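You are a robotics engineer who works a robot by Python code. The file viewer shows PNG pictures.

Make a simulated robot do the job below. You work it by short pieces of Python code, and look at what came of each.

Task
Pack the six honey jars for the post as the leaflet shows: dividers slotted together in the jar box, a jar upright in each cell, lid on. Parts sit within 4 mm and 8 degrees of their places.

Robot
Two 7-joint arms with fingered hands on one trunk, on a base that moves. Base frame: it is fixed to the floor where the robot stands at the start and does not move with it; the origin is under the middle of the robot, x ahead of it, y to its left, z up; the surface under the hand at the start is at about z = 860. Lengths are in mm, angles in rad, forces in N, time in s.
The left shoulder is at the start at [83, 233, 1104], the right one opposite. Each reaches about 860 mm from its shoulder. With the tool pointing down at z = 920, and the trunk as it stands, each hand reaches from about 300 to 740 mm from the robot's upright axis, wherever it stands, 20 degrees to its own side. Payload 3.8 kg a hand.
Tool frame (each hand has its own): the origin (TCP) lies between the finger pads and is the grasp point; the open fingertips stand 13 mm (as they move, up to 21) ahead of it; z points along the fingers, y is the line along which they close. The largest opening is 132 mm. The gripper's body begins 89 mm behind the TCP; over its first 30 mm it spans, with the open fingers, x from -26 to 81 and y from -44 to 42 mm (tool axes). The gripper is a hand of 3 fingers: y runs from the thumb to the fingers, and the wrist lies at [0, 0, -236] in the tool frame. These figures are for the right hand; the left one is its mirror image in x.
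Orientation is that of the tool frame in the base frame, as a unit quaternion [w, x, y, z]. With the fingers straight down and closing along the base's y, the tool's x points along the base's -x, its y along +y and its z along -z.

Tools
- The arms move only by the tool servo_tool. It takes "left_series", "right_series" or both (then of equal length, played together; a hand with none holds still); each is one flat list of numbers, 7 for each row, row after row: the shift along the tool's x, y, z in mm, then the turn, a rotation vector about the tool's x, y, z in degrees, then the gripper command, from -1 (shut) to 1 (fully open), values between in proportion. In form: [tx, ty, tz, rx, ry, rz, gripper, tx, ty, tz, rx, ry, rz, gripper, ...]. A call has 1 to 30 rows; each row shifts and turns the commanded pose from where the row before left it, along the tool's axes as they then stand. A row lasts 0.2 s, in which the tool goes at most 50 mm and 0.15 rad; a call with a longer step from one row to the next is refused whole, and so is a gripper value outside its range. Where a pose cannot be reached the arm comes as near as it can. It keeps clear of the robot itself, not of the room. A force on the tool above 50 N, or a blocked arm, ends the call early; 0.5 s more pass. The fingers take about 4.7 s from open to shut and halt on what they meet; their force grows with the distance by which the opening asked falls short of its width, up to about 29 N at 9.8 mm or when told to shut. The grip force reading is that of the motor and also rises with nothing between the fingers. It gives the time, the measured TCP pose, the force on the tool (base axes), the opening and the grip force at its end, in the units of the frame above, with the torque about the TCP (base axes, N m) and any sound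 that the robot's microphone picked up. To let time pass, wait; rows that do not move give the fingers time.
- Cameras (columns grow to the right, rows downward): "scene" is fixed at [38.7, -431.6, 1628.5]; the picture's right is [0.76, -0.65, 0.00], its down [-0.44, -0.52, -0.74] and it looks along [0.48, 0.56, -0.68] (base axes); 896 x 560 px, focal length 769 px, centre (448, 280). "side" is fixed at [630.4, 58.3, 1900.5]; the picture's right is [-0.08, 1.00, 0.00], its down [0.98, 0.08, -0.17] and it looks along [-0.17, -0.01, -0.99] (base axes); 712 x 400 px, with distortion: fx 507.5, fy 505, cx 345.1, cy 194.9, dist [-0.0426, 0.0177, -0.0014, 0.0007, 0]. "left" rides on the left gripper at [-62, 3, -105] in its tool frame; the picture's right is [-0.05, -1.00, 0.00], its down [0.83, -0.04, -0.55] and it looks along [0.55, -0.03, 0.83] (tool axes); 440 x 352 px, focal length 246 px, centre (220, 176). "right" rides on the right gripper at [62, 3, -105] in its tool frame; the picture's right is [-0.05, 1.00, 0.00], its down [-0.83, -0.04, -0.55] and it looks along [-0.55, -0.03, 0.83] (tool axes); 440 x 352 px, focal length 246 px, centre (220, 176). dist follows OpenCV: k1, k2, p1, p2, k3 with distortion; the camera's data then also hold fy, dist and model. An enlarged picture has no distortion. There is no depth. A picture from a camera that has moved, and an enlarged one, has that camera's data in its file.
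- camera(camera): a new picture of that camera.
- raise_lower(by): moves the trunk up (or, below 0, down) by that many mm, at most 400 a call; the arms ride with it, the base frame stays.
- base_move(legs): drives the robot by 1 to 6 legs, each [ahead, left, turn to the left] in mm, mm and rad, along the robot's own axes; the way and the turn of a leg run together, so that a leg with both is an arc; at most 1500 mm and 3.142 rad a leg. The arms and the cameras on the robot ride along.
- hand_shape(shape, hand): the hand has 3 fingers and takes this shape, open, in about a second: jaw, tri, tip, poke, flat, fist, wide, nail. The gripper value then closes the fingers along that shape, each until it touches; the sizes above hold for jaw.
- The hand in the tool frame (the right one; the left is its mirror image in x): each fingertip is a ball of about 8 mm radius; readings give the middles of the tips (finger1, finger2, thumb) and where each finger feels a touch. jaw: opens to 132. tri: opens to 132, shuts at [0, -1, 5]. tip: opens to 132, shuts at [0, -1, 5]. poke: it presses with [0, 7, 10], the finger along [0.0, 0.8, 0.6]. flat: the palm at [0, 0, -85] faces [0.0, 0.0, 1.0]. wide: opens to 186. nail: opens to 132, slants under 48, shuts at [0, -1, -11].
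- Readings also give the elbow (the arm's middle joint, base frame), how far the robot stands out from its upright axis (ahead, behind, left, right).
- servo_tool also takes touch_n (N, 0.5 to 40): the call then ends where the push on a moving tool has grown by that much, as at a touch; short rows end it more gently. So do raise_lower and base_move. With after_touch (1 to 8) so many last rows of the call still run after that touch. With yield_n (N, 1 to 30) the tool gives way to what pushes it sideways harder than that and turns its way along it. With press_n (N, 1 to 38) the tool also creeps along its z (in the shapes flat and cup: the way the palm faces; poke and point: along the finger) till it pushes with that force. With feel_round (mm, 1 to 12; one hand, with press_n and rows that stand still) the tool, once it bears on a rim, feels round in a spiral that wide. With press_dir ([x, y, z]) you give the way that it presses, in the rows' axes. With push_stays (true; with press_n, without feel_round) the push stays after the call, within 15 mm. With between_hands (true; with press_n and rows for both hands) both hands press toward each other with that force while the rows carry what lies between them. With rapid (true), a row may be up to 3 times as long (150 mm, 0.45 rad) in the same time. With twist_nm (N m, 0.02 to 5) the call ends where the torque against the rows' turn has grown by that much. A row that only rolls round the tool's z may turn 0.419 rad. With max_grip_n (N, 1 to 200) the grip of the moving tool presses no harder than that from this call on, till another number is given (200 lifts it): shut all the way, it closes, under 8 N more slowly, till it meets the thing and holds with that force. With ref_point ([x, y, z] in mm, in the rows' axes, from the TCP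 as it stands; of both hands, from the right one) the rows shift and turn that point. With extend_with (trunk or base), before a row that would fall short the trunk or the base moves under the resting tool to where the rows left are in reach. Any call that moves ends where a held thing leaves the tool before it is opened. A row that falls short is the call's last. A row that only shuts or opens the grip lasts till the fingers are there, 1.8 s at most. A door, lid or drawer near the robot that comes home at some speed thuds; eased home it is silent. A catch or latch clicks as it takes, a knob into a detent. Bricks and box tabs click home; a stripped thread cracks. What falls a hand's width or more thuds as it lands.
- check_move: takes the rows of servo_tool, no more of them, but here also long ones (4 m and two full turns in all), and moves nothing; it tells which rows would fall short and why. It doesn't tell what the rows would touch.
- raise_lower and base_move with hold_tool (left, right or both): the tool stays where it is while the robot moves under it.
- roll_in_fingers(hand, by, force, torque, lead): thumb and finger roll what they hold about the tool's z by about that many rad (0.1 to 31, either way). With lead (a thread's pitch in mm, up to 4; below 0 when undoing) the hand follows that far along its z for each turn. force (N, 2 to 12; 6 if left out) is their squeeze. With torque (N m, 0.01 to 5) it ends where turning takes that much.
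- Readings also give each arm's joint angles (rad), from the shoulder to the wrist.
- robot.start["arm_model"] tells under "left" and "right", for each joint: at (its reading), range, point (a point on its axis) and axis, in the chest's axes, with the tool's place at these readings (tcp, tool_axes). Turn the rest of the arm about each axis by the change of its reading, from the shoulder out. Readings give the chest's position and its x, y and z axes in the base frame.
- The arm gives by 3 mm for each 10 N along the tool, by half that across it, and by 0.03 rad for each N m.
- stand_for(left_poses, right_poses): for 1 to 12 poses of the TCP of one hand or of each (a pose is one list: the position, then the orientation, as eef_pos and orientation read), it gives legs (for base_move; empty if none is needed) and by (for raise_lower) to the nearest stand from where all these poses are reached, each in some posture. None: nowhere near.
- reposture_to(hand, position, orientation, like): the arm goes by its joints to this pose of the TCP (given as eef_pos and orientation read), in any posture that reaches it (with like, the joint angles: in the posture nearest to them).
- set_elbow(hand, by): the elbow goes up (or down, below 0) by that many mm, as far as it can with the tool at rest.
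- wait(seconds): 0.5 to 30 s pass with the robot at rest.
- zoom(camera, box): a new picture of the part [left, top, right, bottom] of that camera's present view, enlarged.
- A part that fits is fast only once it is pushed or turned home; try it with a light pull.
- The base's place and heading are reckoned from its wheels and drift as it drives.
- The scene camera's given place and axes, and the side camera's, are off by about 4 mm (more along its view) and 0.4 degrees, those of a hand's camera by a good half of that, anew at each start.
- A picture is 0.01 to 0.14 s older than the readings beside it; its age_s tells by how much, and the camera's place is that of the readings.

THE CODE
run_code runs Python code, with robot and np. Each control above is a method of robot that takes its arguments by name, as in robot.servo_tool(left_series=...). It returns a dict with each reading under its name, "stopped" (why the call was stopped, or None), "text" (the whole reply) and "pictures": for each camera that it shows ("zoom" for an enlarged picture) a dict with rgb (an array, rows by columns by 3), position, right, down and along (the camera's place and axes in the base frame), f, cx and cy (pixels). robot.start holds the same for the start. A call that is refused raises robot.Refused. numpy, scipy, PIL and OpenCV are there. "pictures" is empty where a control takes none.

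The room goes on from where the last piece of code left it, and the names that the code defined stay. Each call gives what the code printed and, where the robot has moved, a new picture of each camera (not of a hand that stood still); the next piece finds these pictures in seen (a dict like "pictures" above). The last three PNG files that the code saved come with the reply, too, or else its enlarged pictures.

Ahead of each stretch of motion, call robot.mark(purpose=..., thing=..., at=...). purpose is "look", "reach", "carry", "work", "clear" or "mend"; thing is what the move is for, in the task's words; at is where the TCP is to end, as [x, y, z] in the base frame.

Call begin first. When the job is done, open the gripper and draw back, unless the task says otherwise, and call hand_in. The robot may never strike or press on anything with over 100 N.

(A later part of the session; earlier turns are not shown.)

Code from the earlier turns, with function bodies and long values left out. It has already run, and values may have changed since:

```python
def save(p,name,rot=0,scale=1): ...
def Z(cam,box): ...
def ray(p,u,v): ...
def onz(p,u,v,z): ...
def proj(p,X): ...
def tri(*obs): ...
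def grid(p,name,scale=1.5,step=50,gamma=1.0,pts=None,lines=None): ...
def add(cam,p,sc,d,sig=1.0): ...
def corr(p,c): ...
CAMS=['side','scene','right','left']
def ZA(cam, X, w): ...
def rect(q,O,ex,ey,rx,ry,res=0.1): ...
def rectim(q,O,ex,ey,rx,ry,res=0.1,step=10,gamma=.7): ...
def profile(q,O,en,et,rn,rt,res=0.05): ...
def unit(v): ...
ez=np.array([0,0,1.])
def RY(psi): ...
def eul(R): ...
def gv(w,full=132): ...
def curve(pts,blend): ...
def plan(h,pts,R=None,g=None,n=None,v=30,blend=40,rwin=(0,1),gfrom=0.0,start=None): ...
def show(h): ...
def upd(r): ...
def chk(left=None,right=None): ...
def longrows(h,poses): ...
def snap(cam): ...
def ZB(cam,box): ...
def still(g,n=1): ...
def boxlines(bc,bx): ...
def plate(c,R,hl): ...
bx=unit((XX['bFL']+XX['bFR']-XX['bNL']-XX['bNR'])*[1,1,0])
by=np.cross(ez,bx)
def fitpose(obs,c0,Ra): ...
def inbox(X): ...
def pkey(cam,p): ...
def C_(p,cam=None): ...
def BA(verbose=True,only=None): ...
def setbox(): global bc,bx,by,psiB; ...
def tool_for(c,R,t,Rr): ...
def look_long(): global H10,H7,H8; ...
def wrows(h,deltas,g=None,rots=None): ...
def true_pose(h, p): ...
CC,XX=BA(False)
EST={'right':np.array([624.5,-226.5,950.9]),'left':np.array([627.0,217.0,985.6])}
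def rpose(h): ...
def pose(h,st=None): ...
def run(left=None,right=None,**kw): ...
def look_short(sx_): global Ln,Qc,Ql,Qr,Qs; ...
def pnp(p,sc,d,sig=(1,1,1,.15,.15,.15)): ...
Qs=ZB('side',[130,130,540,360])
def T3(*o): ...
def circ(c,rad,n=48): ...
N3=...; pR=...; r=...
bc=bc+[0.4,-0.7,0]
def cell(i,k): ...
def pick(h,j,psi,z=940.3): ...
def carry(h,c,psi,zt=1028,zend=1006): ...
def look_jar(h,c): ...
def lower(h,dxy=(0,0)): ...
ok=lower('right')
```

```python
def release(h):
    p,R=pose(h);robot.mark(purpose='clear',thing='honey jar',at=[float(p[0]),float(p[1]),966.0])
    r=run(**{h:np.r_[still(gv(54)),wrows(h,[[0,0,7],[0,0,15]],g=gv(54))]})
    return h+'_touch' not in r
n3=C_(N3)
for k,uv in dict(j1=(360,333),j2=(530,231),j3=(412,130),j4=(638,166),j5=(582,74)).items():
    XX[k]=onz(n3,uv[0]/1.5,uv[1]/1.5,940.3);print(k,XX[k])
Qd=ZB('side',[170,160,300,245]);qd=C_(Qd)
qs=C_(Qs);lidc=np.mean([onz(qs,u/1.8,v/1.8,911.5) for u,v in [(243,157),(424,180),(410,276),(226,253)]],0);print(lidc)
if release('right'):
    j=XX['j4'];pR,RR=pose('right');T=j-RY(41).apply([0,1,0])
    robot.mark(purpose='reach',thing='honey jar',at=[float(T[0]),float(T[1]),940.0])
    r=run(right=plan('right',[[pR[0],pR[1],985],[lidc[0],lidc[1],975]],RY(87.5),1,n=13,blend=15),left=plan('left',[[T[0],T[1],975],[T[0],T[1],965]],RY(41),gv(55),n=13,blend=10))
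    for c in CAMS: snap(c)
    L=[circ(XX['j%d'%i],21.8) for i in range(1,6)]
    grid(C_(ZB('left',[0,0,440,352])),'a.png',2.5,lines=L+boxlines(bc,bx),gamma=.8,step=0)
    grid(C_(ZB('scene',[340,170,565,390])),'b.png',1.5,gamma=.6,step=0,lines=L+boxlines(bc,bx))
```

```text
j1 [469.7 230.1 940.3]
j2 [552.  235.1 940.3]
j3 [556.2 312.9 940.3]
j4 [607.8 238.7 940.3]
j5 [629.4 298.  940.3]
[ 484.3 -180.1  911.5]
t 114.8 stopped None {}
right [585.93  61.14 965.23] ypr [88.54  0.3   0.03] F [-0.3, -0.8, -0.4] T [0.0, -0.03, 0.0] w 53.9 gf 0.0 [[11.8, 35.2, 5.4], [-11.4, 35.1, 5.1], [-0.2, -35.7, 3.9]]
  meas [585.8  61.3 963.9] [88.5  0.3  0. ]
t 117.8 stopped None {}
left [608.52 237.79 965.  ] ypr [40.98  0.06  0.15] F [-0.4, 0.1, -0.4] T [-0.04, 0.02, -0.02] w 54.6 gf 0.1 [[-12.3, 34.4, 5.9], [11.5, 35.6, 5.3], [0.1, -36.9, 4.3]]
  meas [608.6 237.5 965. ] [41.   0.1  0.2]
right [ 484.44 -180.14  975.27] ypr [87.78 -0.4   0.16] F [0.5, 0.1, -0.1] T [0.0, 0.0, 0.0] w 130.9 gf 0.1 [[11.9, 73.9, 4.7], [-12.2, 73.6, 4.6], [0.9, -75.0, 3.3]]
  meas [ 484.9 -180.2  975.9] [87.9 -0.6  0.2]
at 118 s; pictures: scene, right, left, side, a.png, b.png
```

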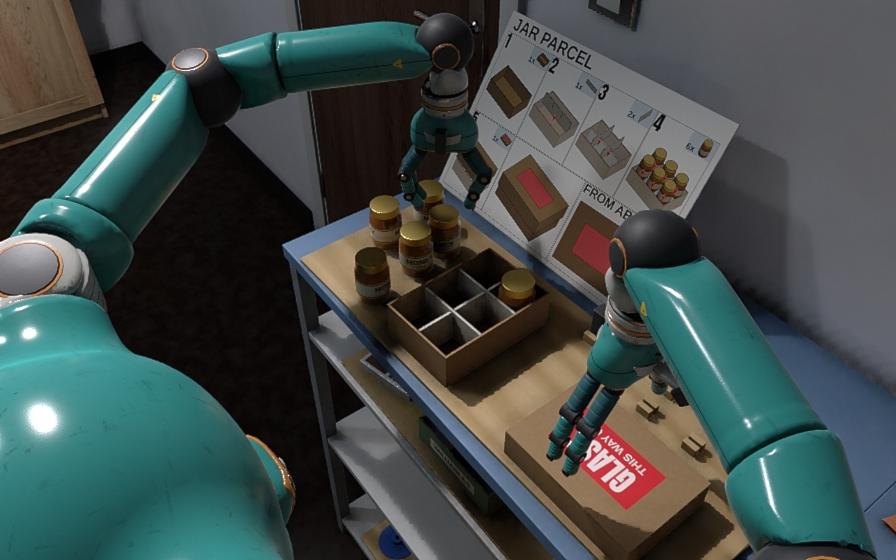

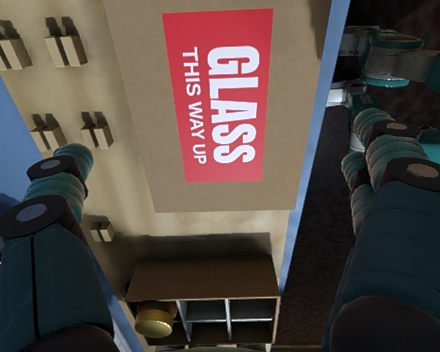

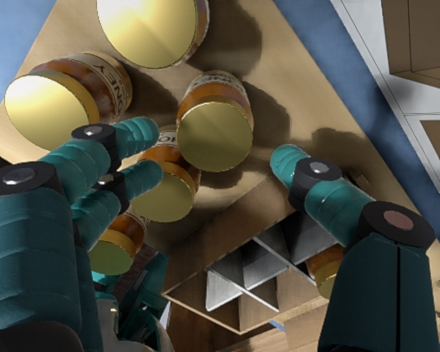

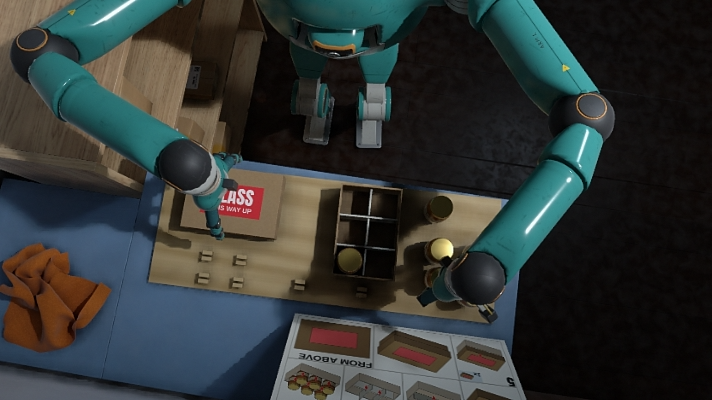

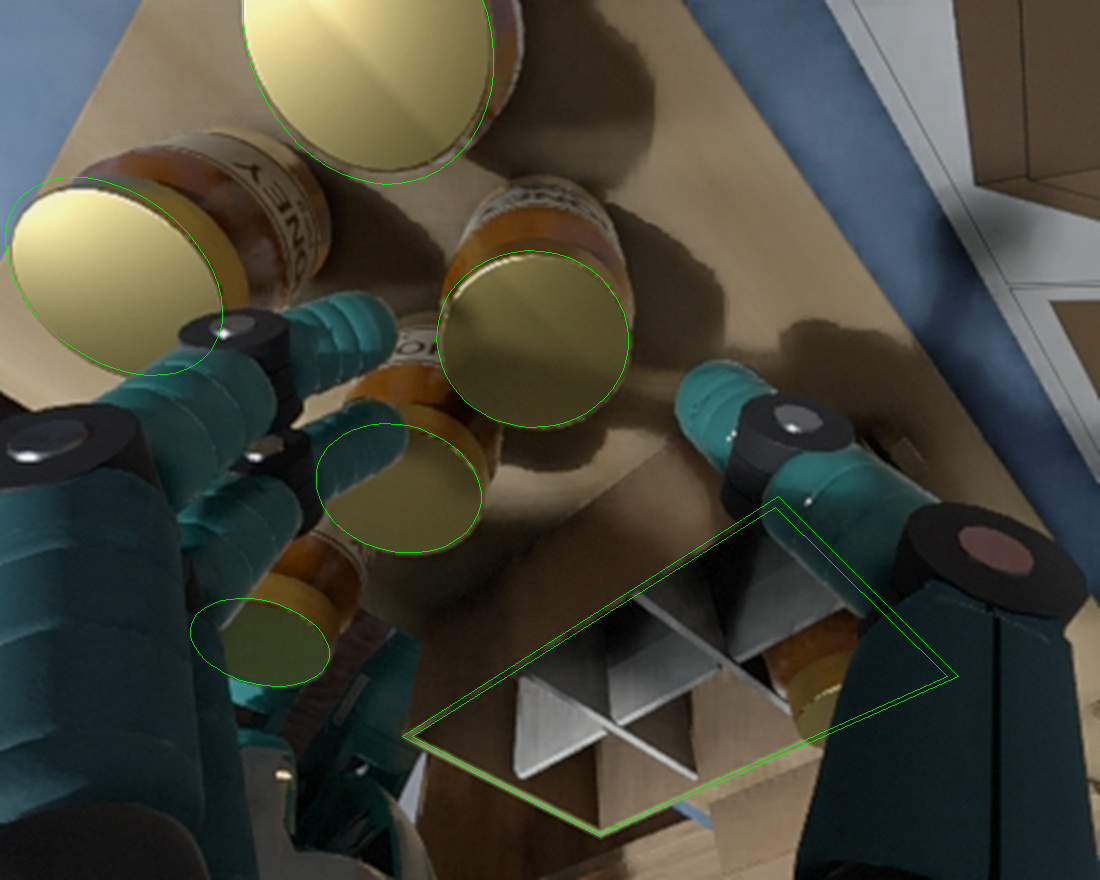

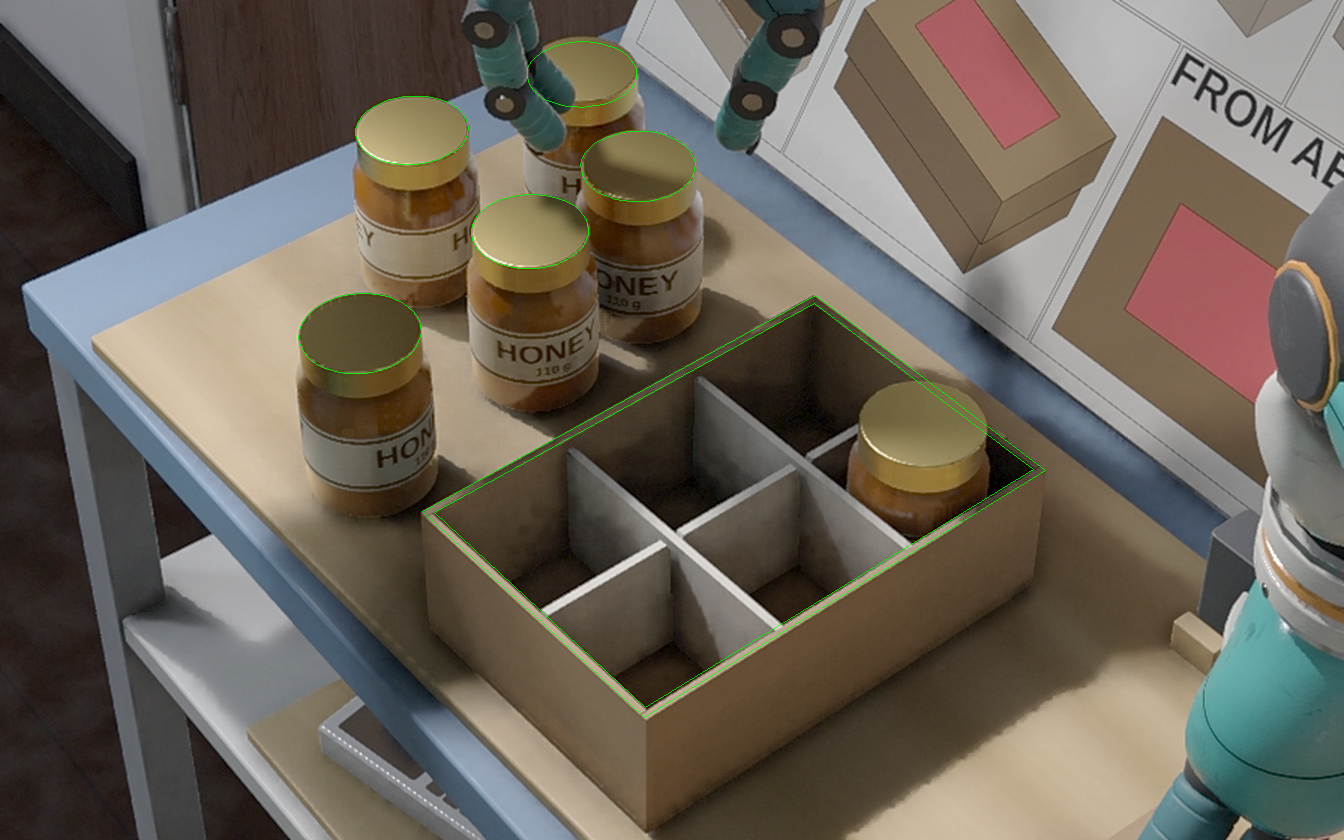

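```python
XX['j5']=XX['j5']+[1.0,1.3,0]
if pick('left',XX['j4'],41):
    carry('left',cell(1,1),43.5,zt=1020);look_jar('left',cell(1,1))
```

```text
t 119.2 stopped None {}
left [608.5  237.87 940.41] ypr [40.98  0.13  0.12] F [-0.4, -0.2, -0.7] T [-0.02, 0.01, 0.02] w 54.6 gf 0.0 [[-12.3, 34.4, 5.9], [11.5, 35.6, 5.3], [0.1, -36.9, 4.3]]
  meas [608.6 237.8 940.7] [41.   0.2  0.2]
t 120.6 stopped None {'left_mean force': [-0.03, 0.09, -0.04], 'left_touch': [[-9.1, 20.7, 4.9], [10.1, 20.1, 4.9], [0.0, -20.2, 4.0]], 'right_mean force': [-0.21, -0.09, -0.17]}
left [608.49 237.84 940.44] ypr [40.97  0.17  0.16] F [1.3, -0.4, 0.2] T [-0.02, 0.03, 0.01] w 36.3 gf 17.7 [[-12.5, 25.6, 4.6], [12.0, 25.8, 5.0], [-0.4, -26.3, 3.8]]
  meas [608.5 237.8 940.5] [41.   0.2  0.2]
t 123.2 stopped None {'left_touch': [[-9.3, 20.8, 5.1], [9.8, 21.2, 4.6], [-0.2, -20.0, 4.3]]}
left [ 587.16  119.15 1005.79] ypr [43.45 -0.18 -0.45] F [1.3, 0.6, -2.3] T [-0.03, -0.01, 0.02] w 36.3 gf 18.1 [[-12.5, 25.6, 4.6], [12.0, 25.8, 5.0], [-0.4, -26.3, 3.8]]
  meas [ 586.6  119.  1005.3] [43.4 -0.3 -0.6]
at 123 s; pictures: scene, left, side, a.png, b.png
```

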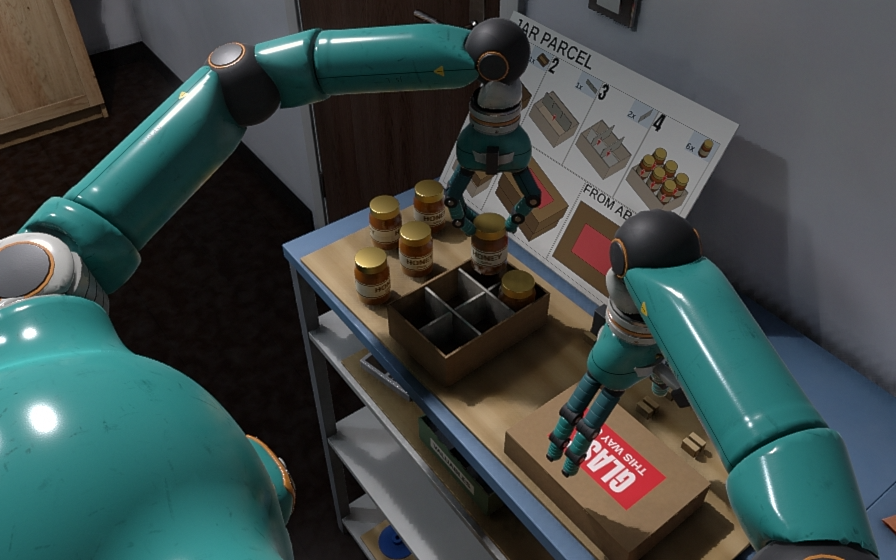

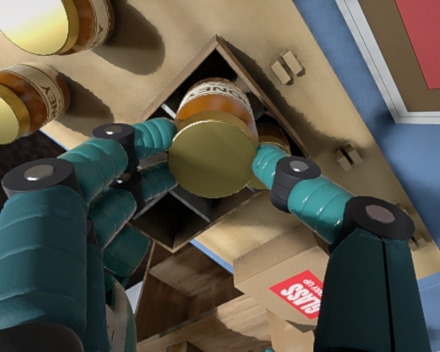

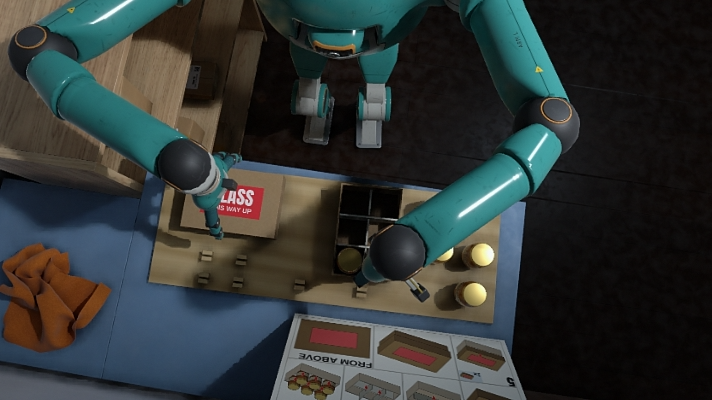

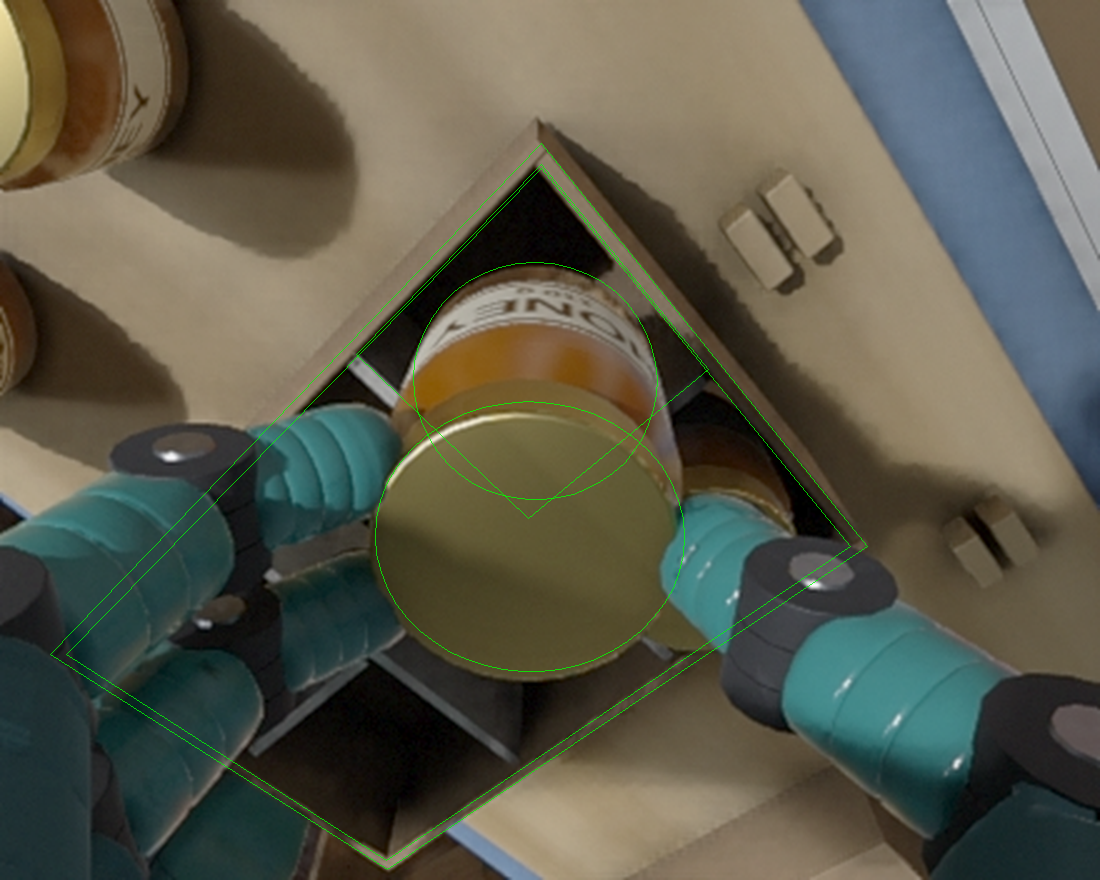

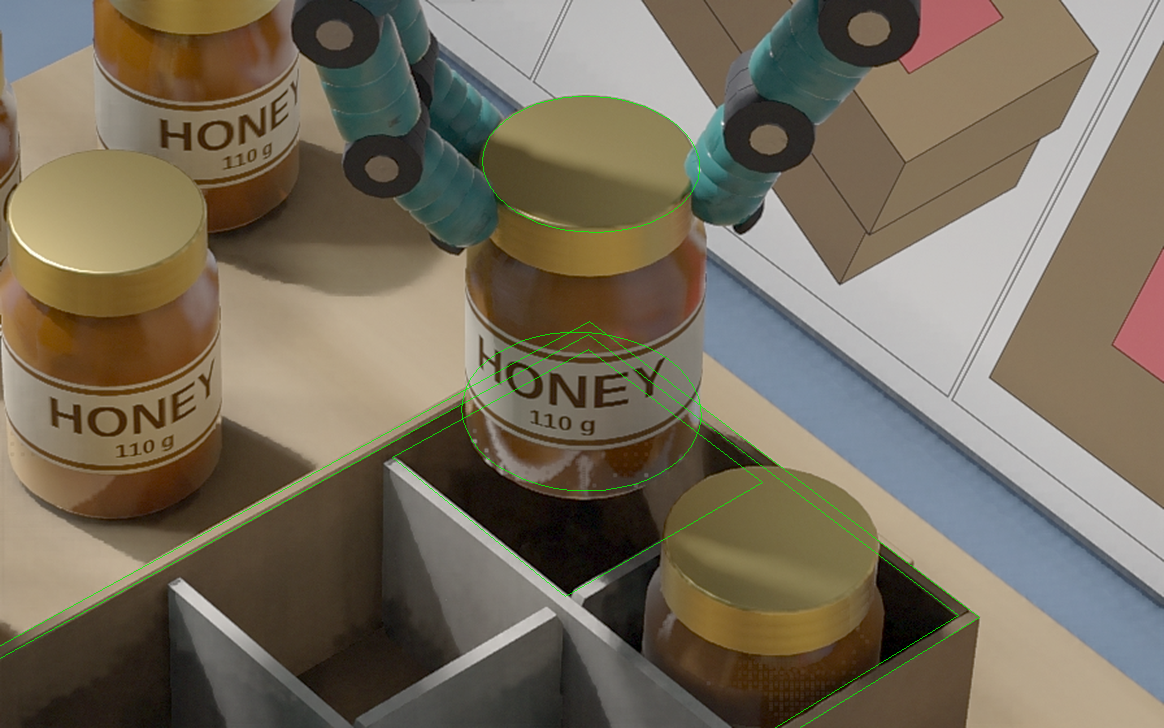

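```python
def goto_jar(k):
    p,R=pose('left');T=XX[k]-RY(43.5).apply([0,1,0])
    robot.mark(purpose='reach',thing='honey jar',at=[float(T[0]),float(T[1]),940.0])
    run(left=plan('left',[[p[0],p[1],980],[T[0],T[1],980],[T[0],T[1],964]],RY(43.5),gv(57),v=35,blend=15))
    for c in CAMS: snap(c)
    L=[circ(XX[n],21.8) for n in TODO]
    grid(C_(ZB('left',[0,0,440,352])),'a.png',2,lines=L+boxlines(bc,bx),gamma=.8,step=0)
    grid(C_(ZB('scene',[340,170,565,390])),'b.png',1.3,gamma=.6,step=0,lines=L+boxlines(bc,bx))
TODO=['j5','j3','j2','j1']
if lower('left',(0.3,0.4)) and release('left'): goto_jar('j5')
```

```text
t 128.0 stopped stopped in row 21 (left hand): the force on the tool changed by as much as was asked; the commanded pose now lies on the row's line, as far along as the tool got {'left_touch': [[-9.0, 21.3, 5.0], [10.3, 21.2, 5.0], [0.1, -20.1, 4.1]]}
  dead-reckoned [587.5 119.5 939.5] measured [588.  118.3 944.3]
left [587.61 119.18 944.26] ypr [43.43 -0.25 -0.64] F [1.0, 0.1, -0.3] T [0.05, 0.0, -0.04] w 36.4 gf 18.1 [[-12.5, 25.6, 4.6], [12.0, 25.8, 5.0], [-0.4, -26.3, 3.8]]
  meas [588.  118.3 944.3] [43.4 -0.3 -0.6]
t 129.8 stopped None {}
left [587.51 119.15 965.97] ypr [43.43 -0.21 -0.74] F [0.1, -0.8, -0.1] T [0.0, 0.04, 0.02] w 54.3 gf 0.1 [[-11.8, 35.8, 5.7], [12.5, 34.1, 5.0], [0.3, -36.5, 4.8]]
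  meas [587.3 119.1 965.3] [43.4 -0.2 -0.8]
t 131.8 stopped None {}
left [631.55 298.6  963.78] ypr [43.45 -0.    0.43] F [-0.6, 0.1, -0.2] T [-0.01, -0.02, 0.01] w 56.7 gf 0.0 [[-12.3, 35.8, 5.1], [12.0, 35.4, 5.3], [-0.2, -36.4, 3.2]]
  meas [632.7 298.7 963.3] [43.4 -0.   0.6]
at 132 s; pictures: scene, left, side, a.png, b.png
```

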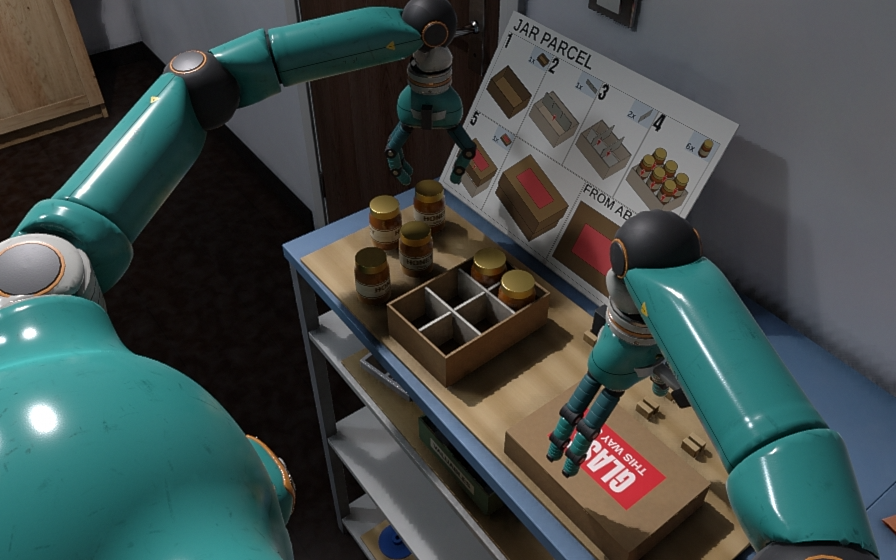

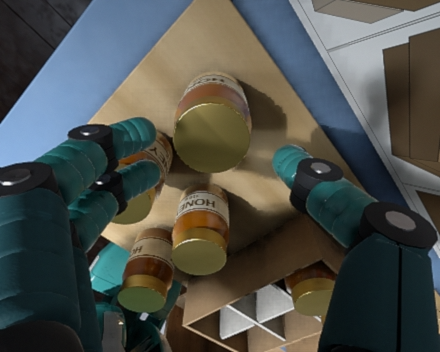

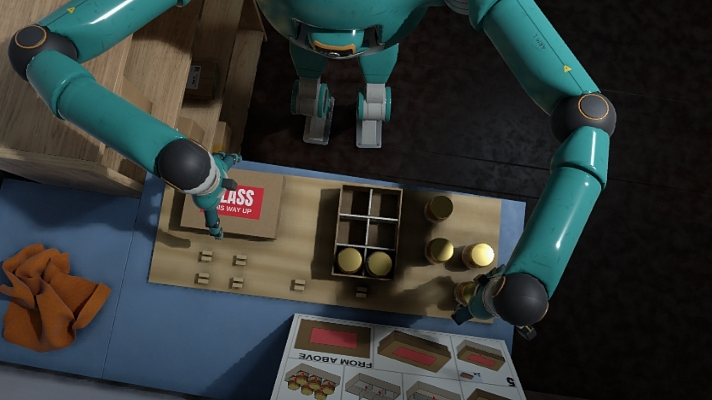

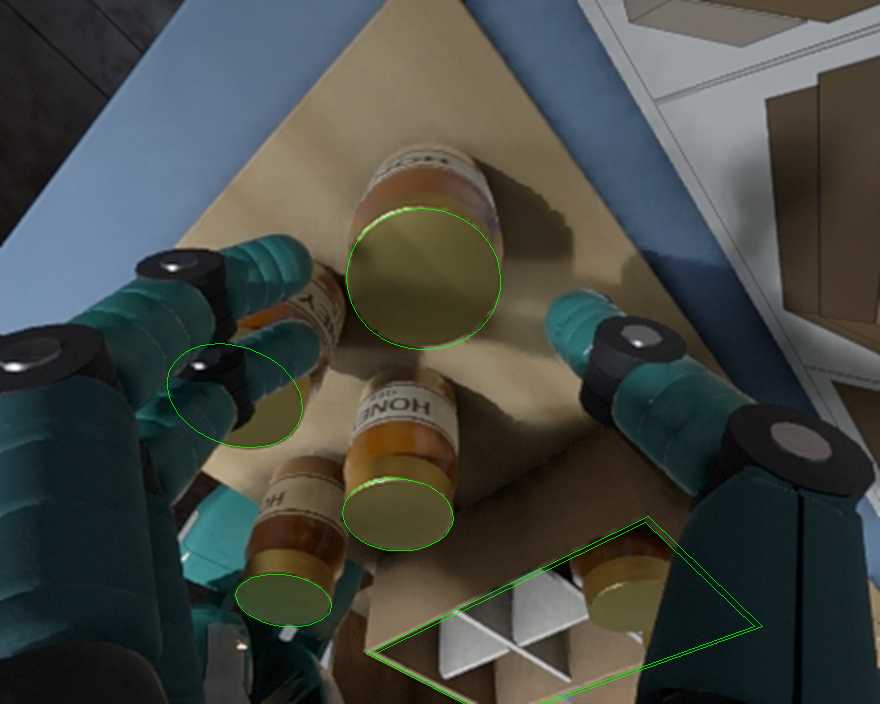

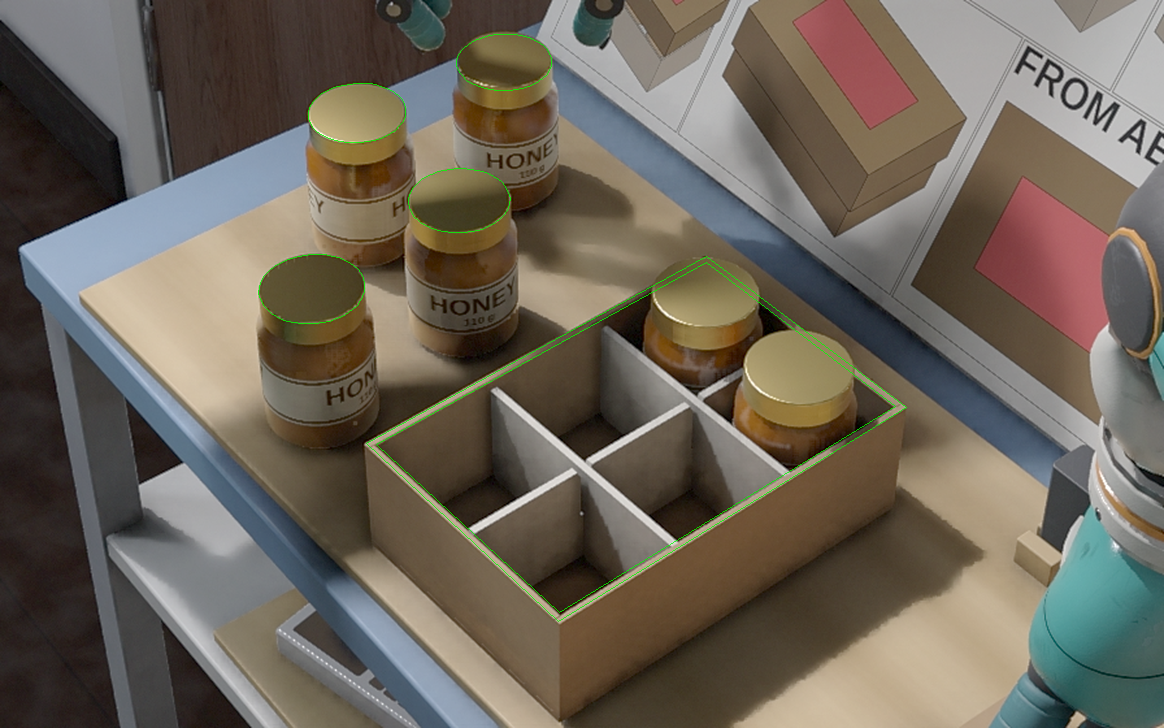

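```python
if pick('left',XX['j5'],43.5):
    TODO.remove('j5');carry('left',cell(0,-1),43.5);look_jar('left',cell(0,-1))
```

```text
t 133.3 stopped None {}
left [630.93 298.43 940.82] ypr [43.38 -0.1  -0.04] F [-0.2, -0.1, -0.1] T [0.0, 0.01, -0.01] w 55.8 gf 0.0 [[-12.3, 35.8, 5.1], [11.8, 35.6, 4.7], [-0.2, -36.4, 3.2]]
  meas [630.6 298.1 942. ] [43.3 -0.1 -0.1]
t 134.8 stopped None {'left_mean force': [-0.04, -0.1, -0.02], 'left_touch': [[-8.9, 21.4, 4.4], [9.0, 22.0, 5.7], [-0.8, -19.4, 4.2]], 'right_mean force': [-0.08, -0.12, 0.18]}
left [630.88 298.26 941.13] ypr [43.34 -0.14 -0.06] F [0.5, -0.4, -0.1] T [0.0, 0.0, 0.03] w 37.0 gf 13.0 [[-10.9, 28.6, 4.4], [11.4, 26.4, 5.2], [-0.1, -26.4, 3.8]]
  meas [630.8 297.9 941.9] [43.3 -0.1 -0.1]
t 138.8 stopped None {'left_touch': [[-8.2, 21.7, 5.0], [8.8, 21.1, 5.2], [-1.1, -19.3, 3.4]]}
left [ 527.48   62.31 1006.19] ypr [43.38 -0.1  -0.04] F [-0.3, -0.1, -2.7] T [0.0, -0.01, 0.0] w 36.2 gf 18.2 [[-12.3, 26.7, 4.9], [11.4, 26.4, 5.2], [-0.6, -24.8, 3.6]]
  meas [ 527.9   62.6 1006.6] [43.3 -0.1 -0.1]
at 139 s; pictures: scene, left, side, a.png, b.png
```

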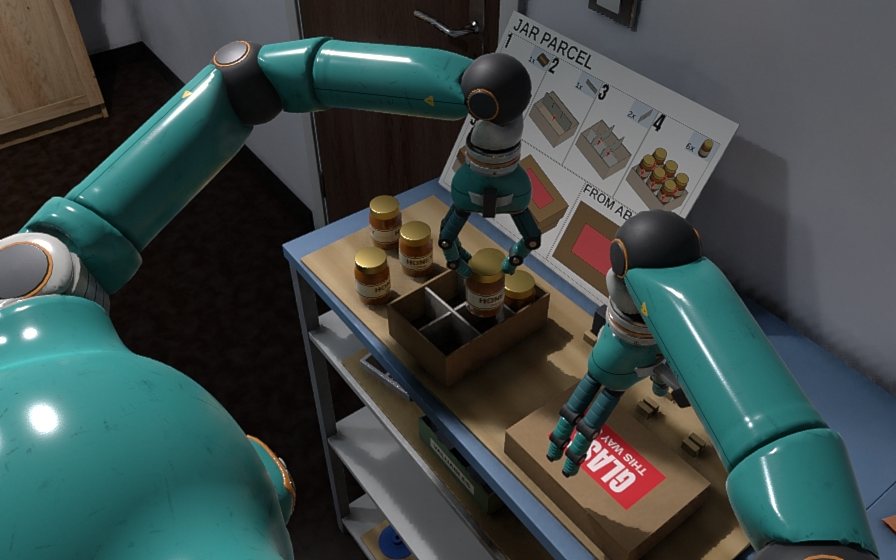

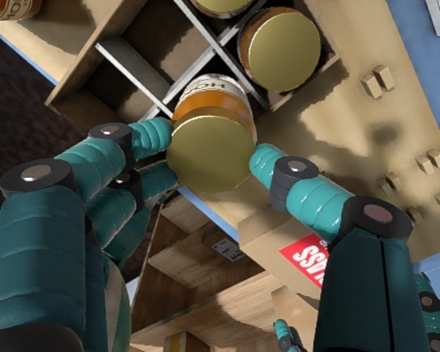

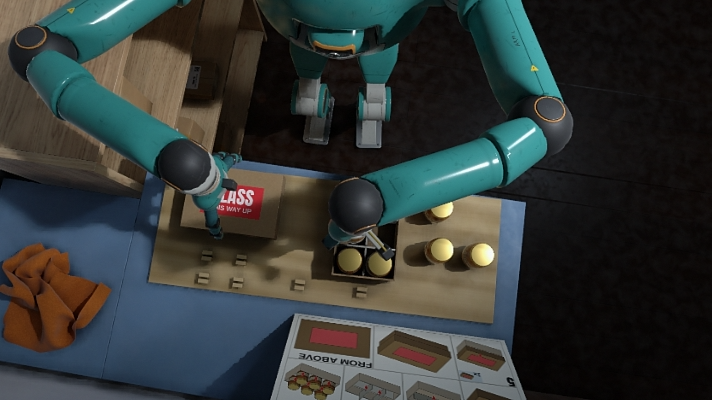

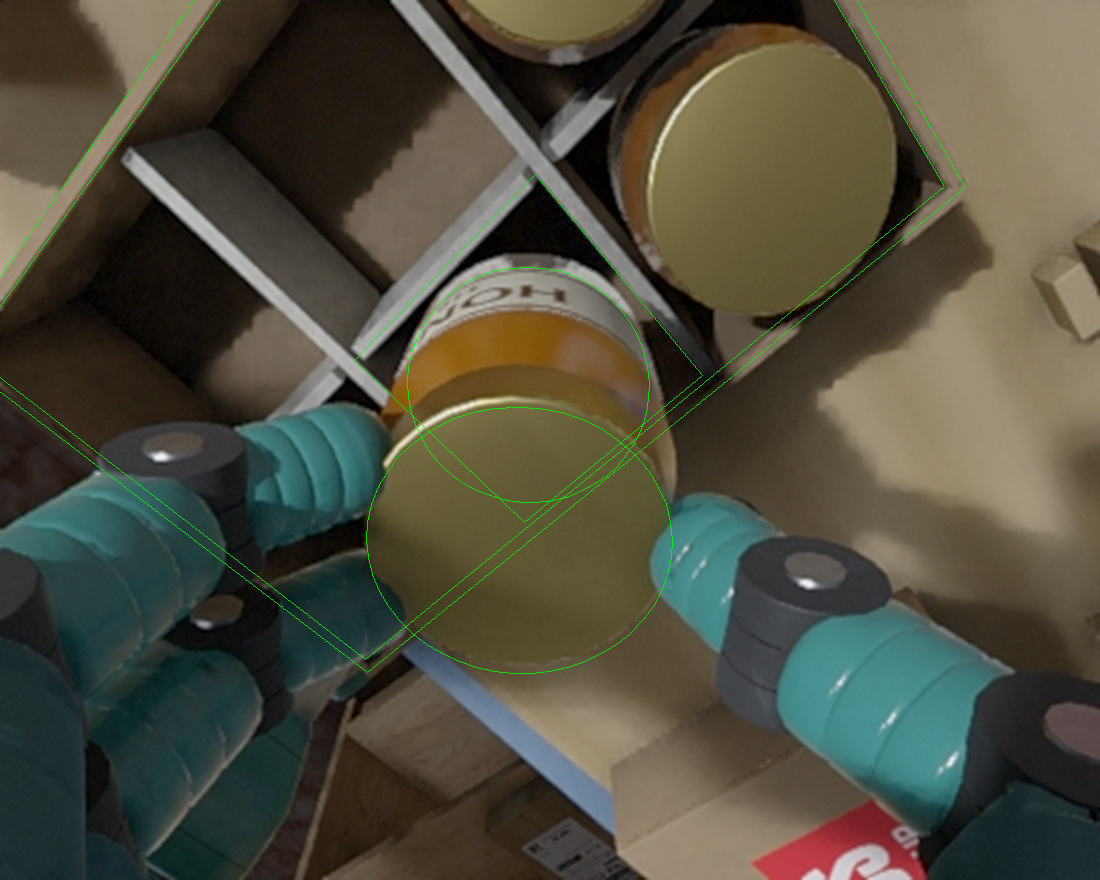

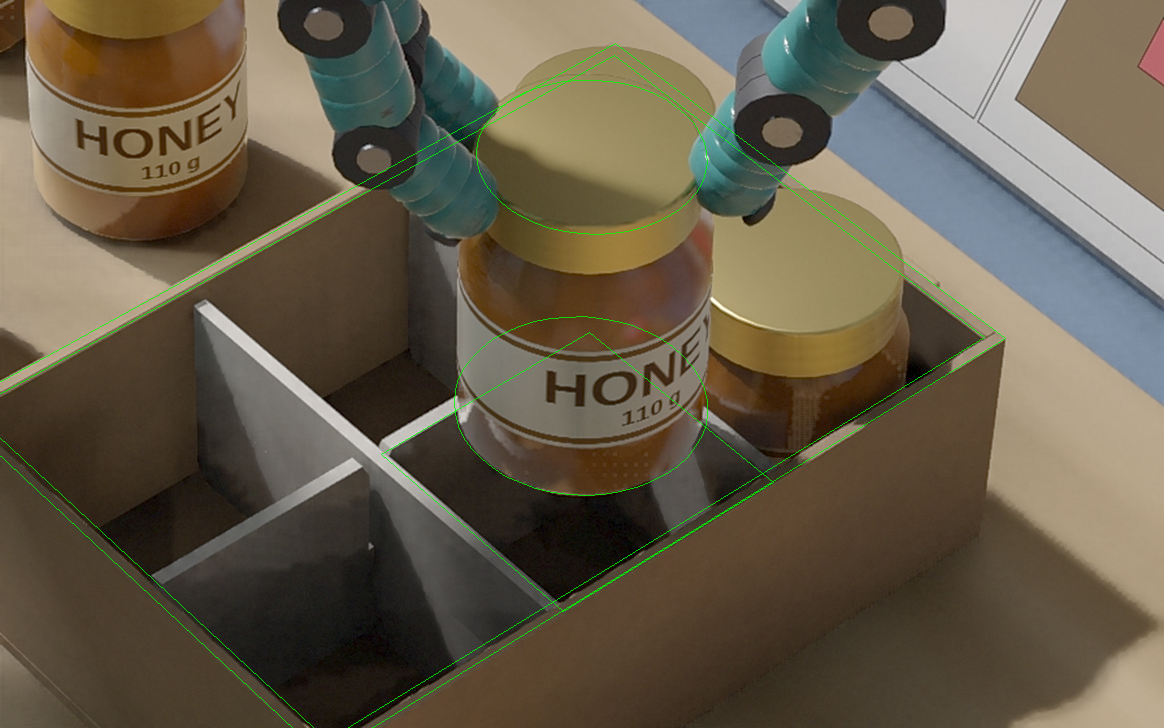

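```python
if lower('left',(-0.6,-0.9)) and release('left'): goto_jar('j3')
```

```text
t 143.2 stopped stopped in row 20 (left hand): the force on the tool changed by as much as was asked; the commanded pose now lies on the row's line, as far along as the tool got {'left_touch': [[-8.9, 21.9, 4.8], [9.7, 21.3, 4.6], [-0.8, -18.6, 4.6]]}
  dead-reckoned [526.9  61.4 939.5] measured [527.   60.4 945.3]
left [526.91  61.11 945.28] ypr [43.69  0.15  0.06] F [-0.7, -0.5, -0.2] T [0.03, -0.04, 0.0] w 36.6 gf 18.2 [[-12.3, 26.7, 4.9], [11.4, 26.4, 5.2], [-0.6, -24.8, 3.6]]
  meas [527.   60.4 945.3] [43.7  0.1  0.1]
t 145.1 stopped None {}
left [527.34  60.93 967.27] ypr [43.69  0.15  0.06] F [0.2, 0.2, 0.1] T [0.0, 0.02, 0.0] w 53.5 gf 0.1 [[-11.7, 34.5, 5.4], [11.8, 34.4, 4.9], [-1.3, -36.8, 4.2]]
  meas [528.3  60.5 967.2] [43.7  0.1  0.1]
t 147.6 stopped None {}
left [557.2  312.56 963.75] ypr [43.63  0.1   0.04] F [0.0, -0.1, 0.5] T [-0.01, 0.01, 0.0] w 56.8 gf 0.1 [[-12.3, 35.8, 5.5], [12.0, 36.4, 5.7], [0.5, -36.7, 3.5]]
  meas [557.9 313.4 963.2] [43.7  0.1  0.1]
at 148 s; pictures: scene, left, side, a.png, b.png
```

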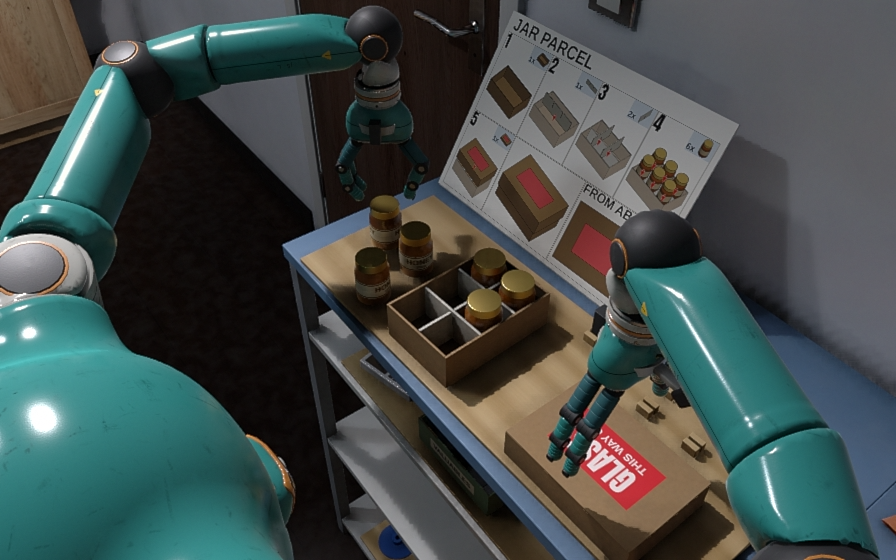

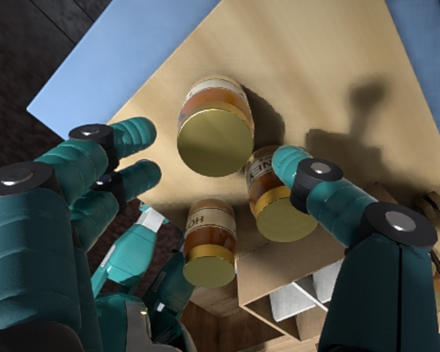

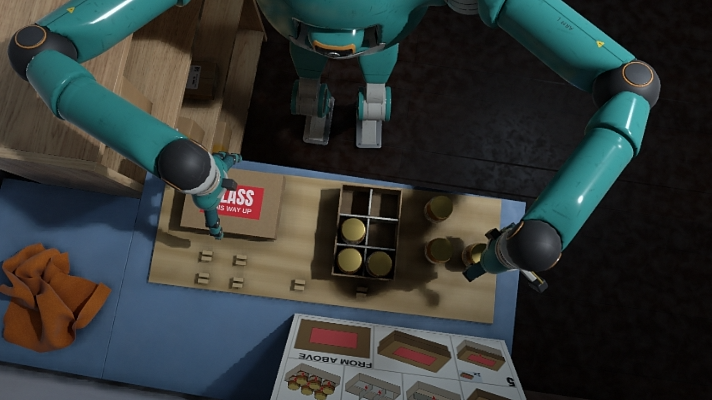

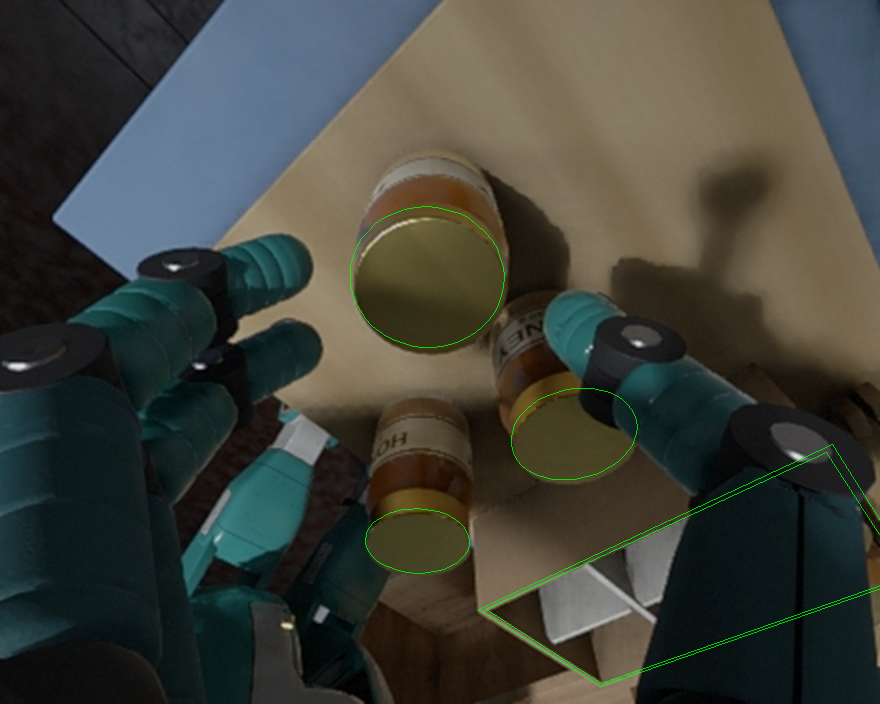

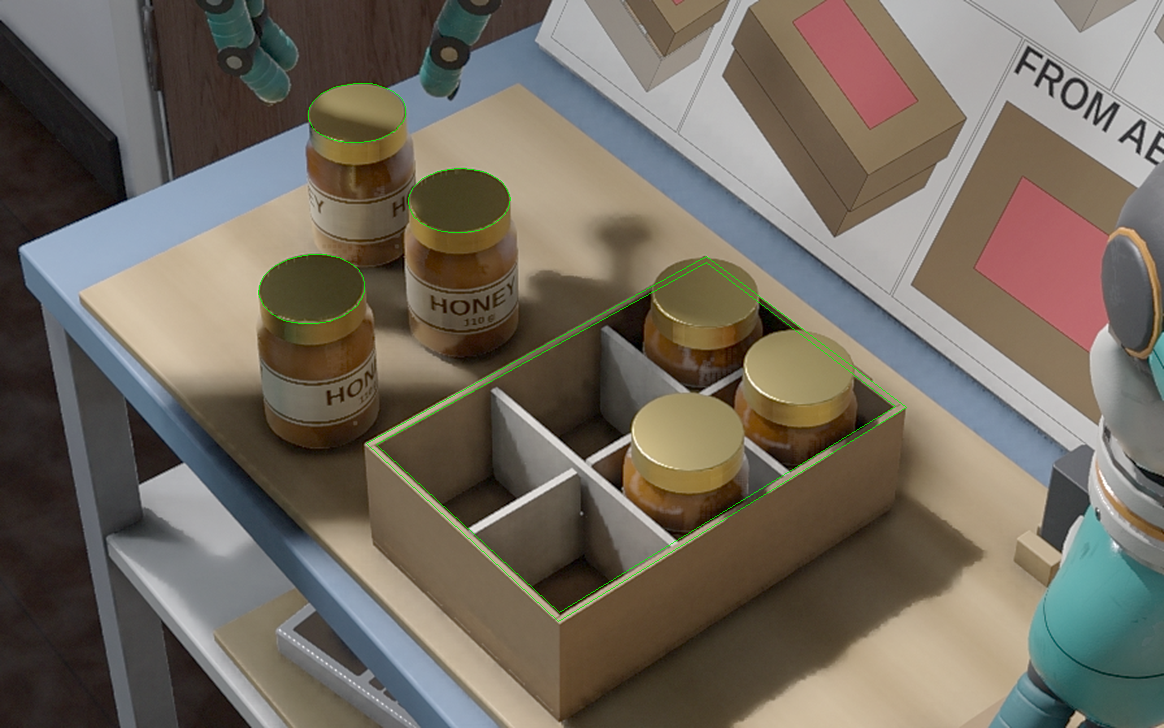

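```python
if pick('left',XX['j3']+[-0.9,-1.1,0],43.5,z=940.0):
    TODO.remove('j3');carry('left',cell(0,1),43.5);look_jar('left',cell(0,1))
```

```text
t 149.1 stopped None {}
left [555.94 311.08 940.16] ypr [43.45 -0.1  -0.04] F [-0.4, 0.1, -0.8] T [0.01, 0.01, 0.0] w 55.7 gf 0.1 [[-12.3, 35.8, 5.5], [12.0, 36.4, 5.7], [0.5, -36.7, 3.5]]
  meas [555.8 311.  940.5] [43.4 -0.1 -0.1]
t 150.6 stopped None {'left_mean force': [-0.15, -0.15, 0.24], 'left_touch': [[-9.1, 20.6, 4.1], [9.0, 22.5, 5.3], [-0.4, -19.4, 4.3]], 'right_mean force': [0.09, -0.04, -0.01]}
left [555.96 310.96 940.29] ypr [43.44 -0.14 -0.06] F [0.1, 0.4, 0.4] T [0.03, 0.01, 0.0] w 36.3 gf 17.6 [[-12.0, 25.3, 5.9], [11.9, 26.7, 4.9], [-0.2, -26.7, 3.1]]
  meas [556.  310.7 940.6] [43.4 -0.1 -0.1]
t 154.0 stopped None {'left_touch': [[-8.9, 21.7, 5.1], [9.6, 22.3, 4.6], [0.9, -20.2, 4.4]]}
left [ 528.64  120.88 1006.13] ypr [43.45 -0.07  0.03] F [-0.2, 0.0, -1.8] T [-0.01, 0.01, 0.0] w 35.9 gf 17.6 [[-12.0, 25.3, 5.9], [12.0, 26.1, 5.2], [-0.2, -26.7, 3.1]]
  meas [ 528.2  121.1 1006.4] [43.4 -0.1  0. ]
at 154 s; pictures: scene, left, side, a.png, b.png
```

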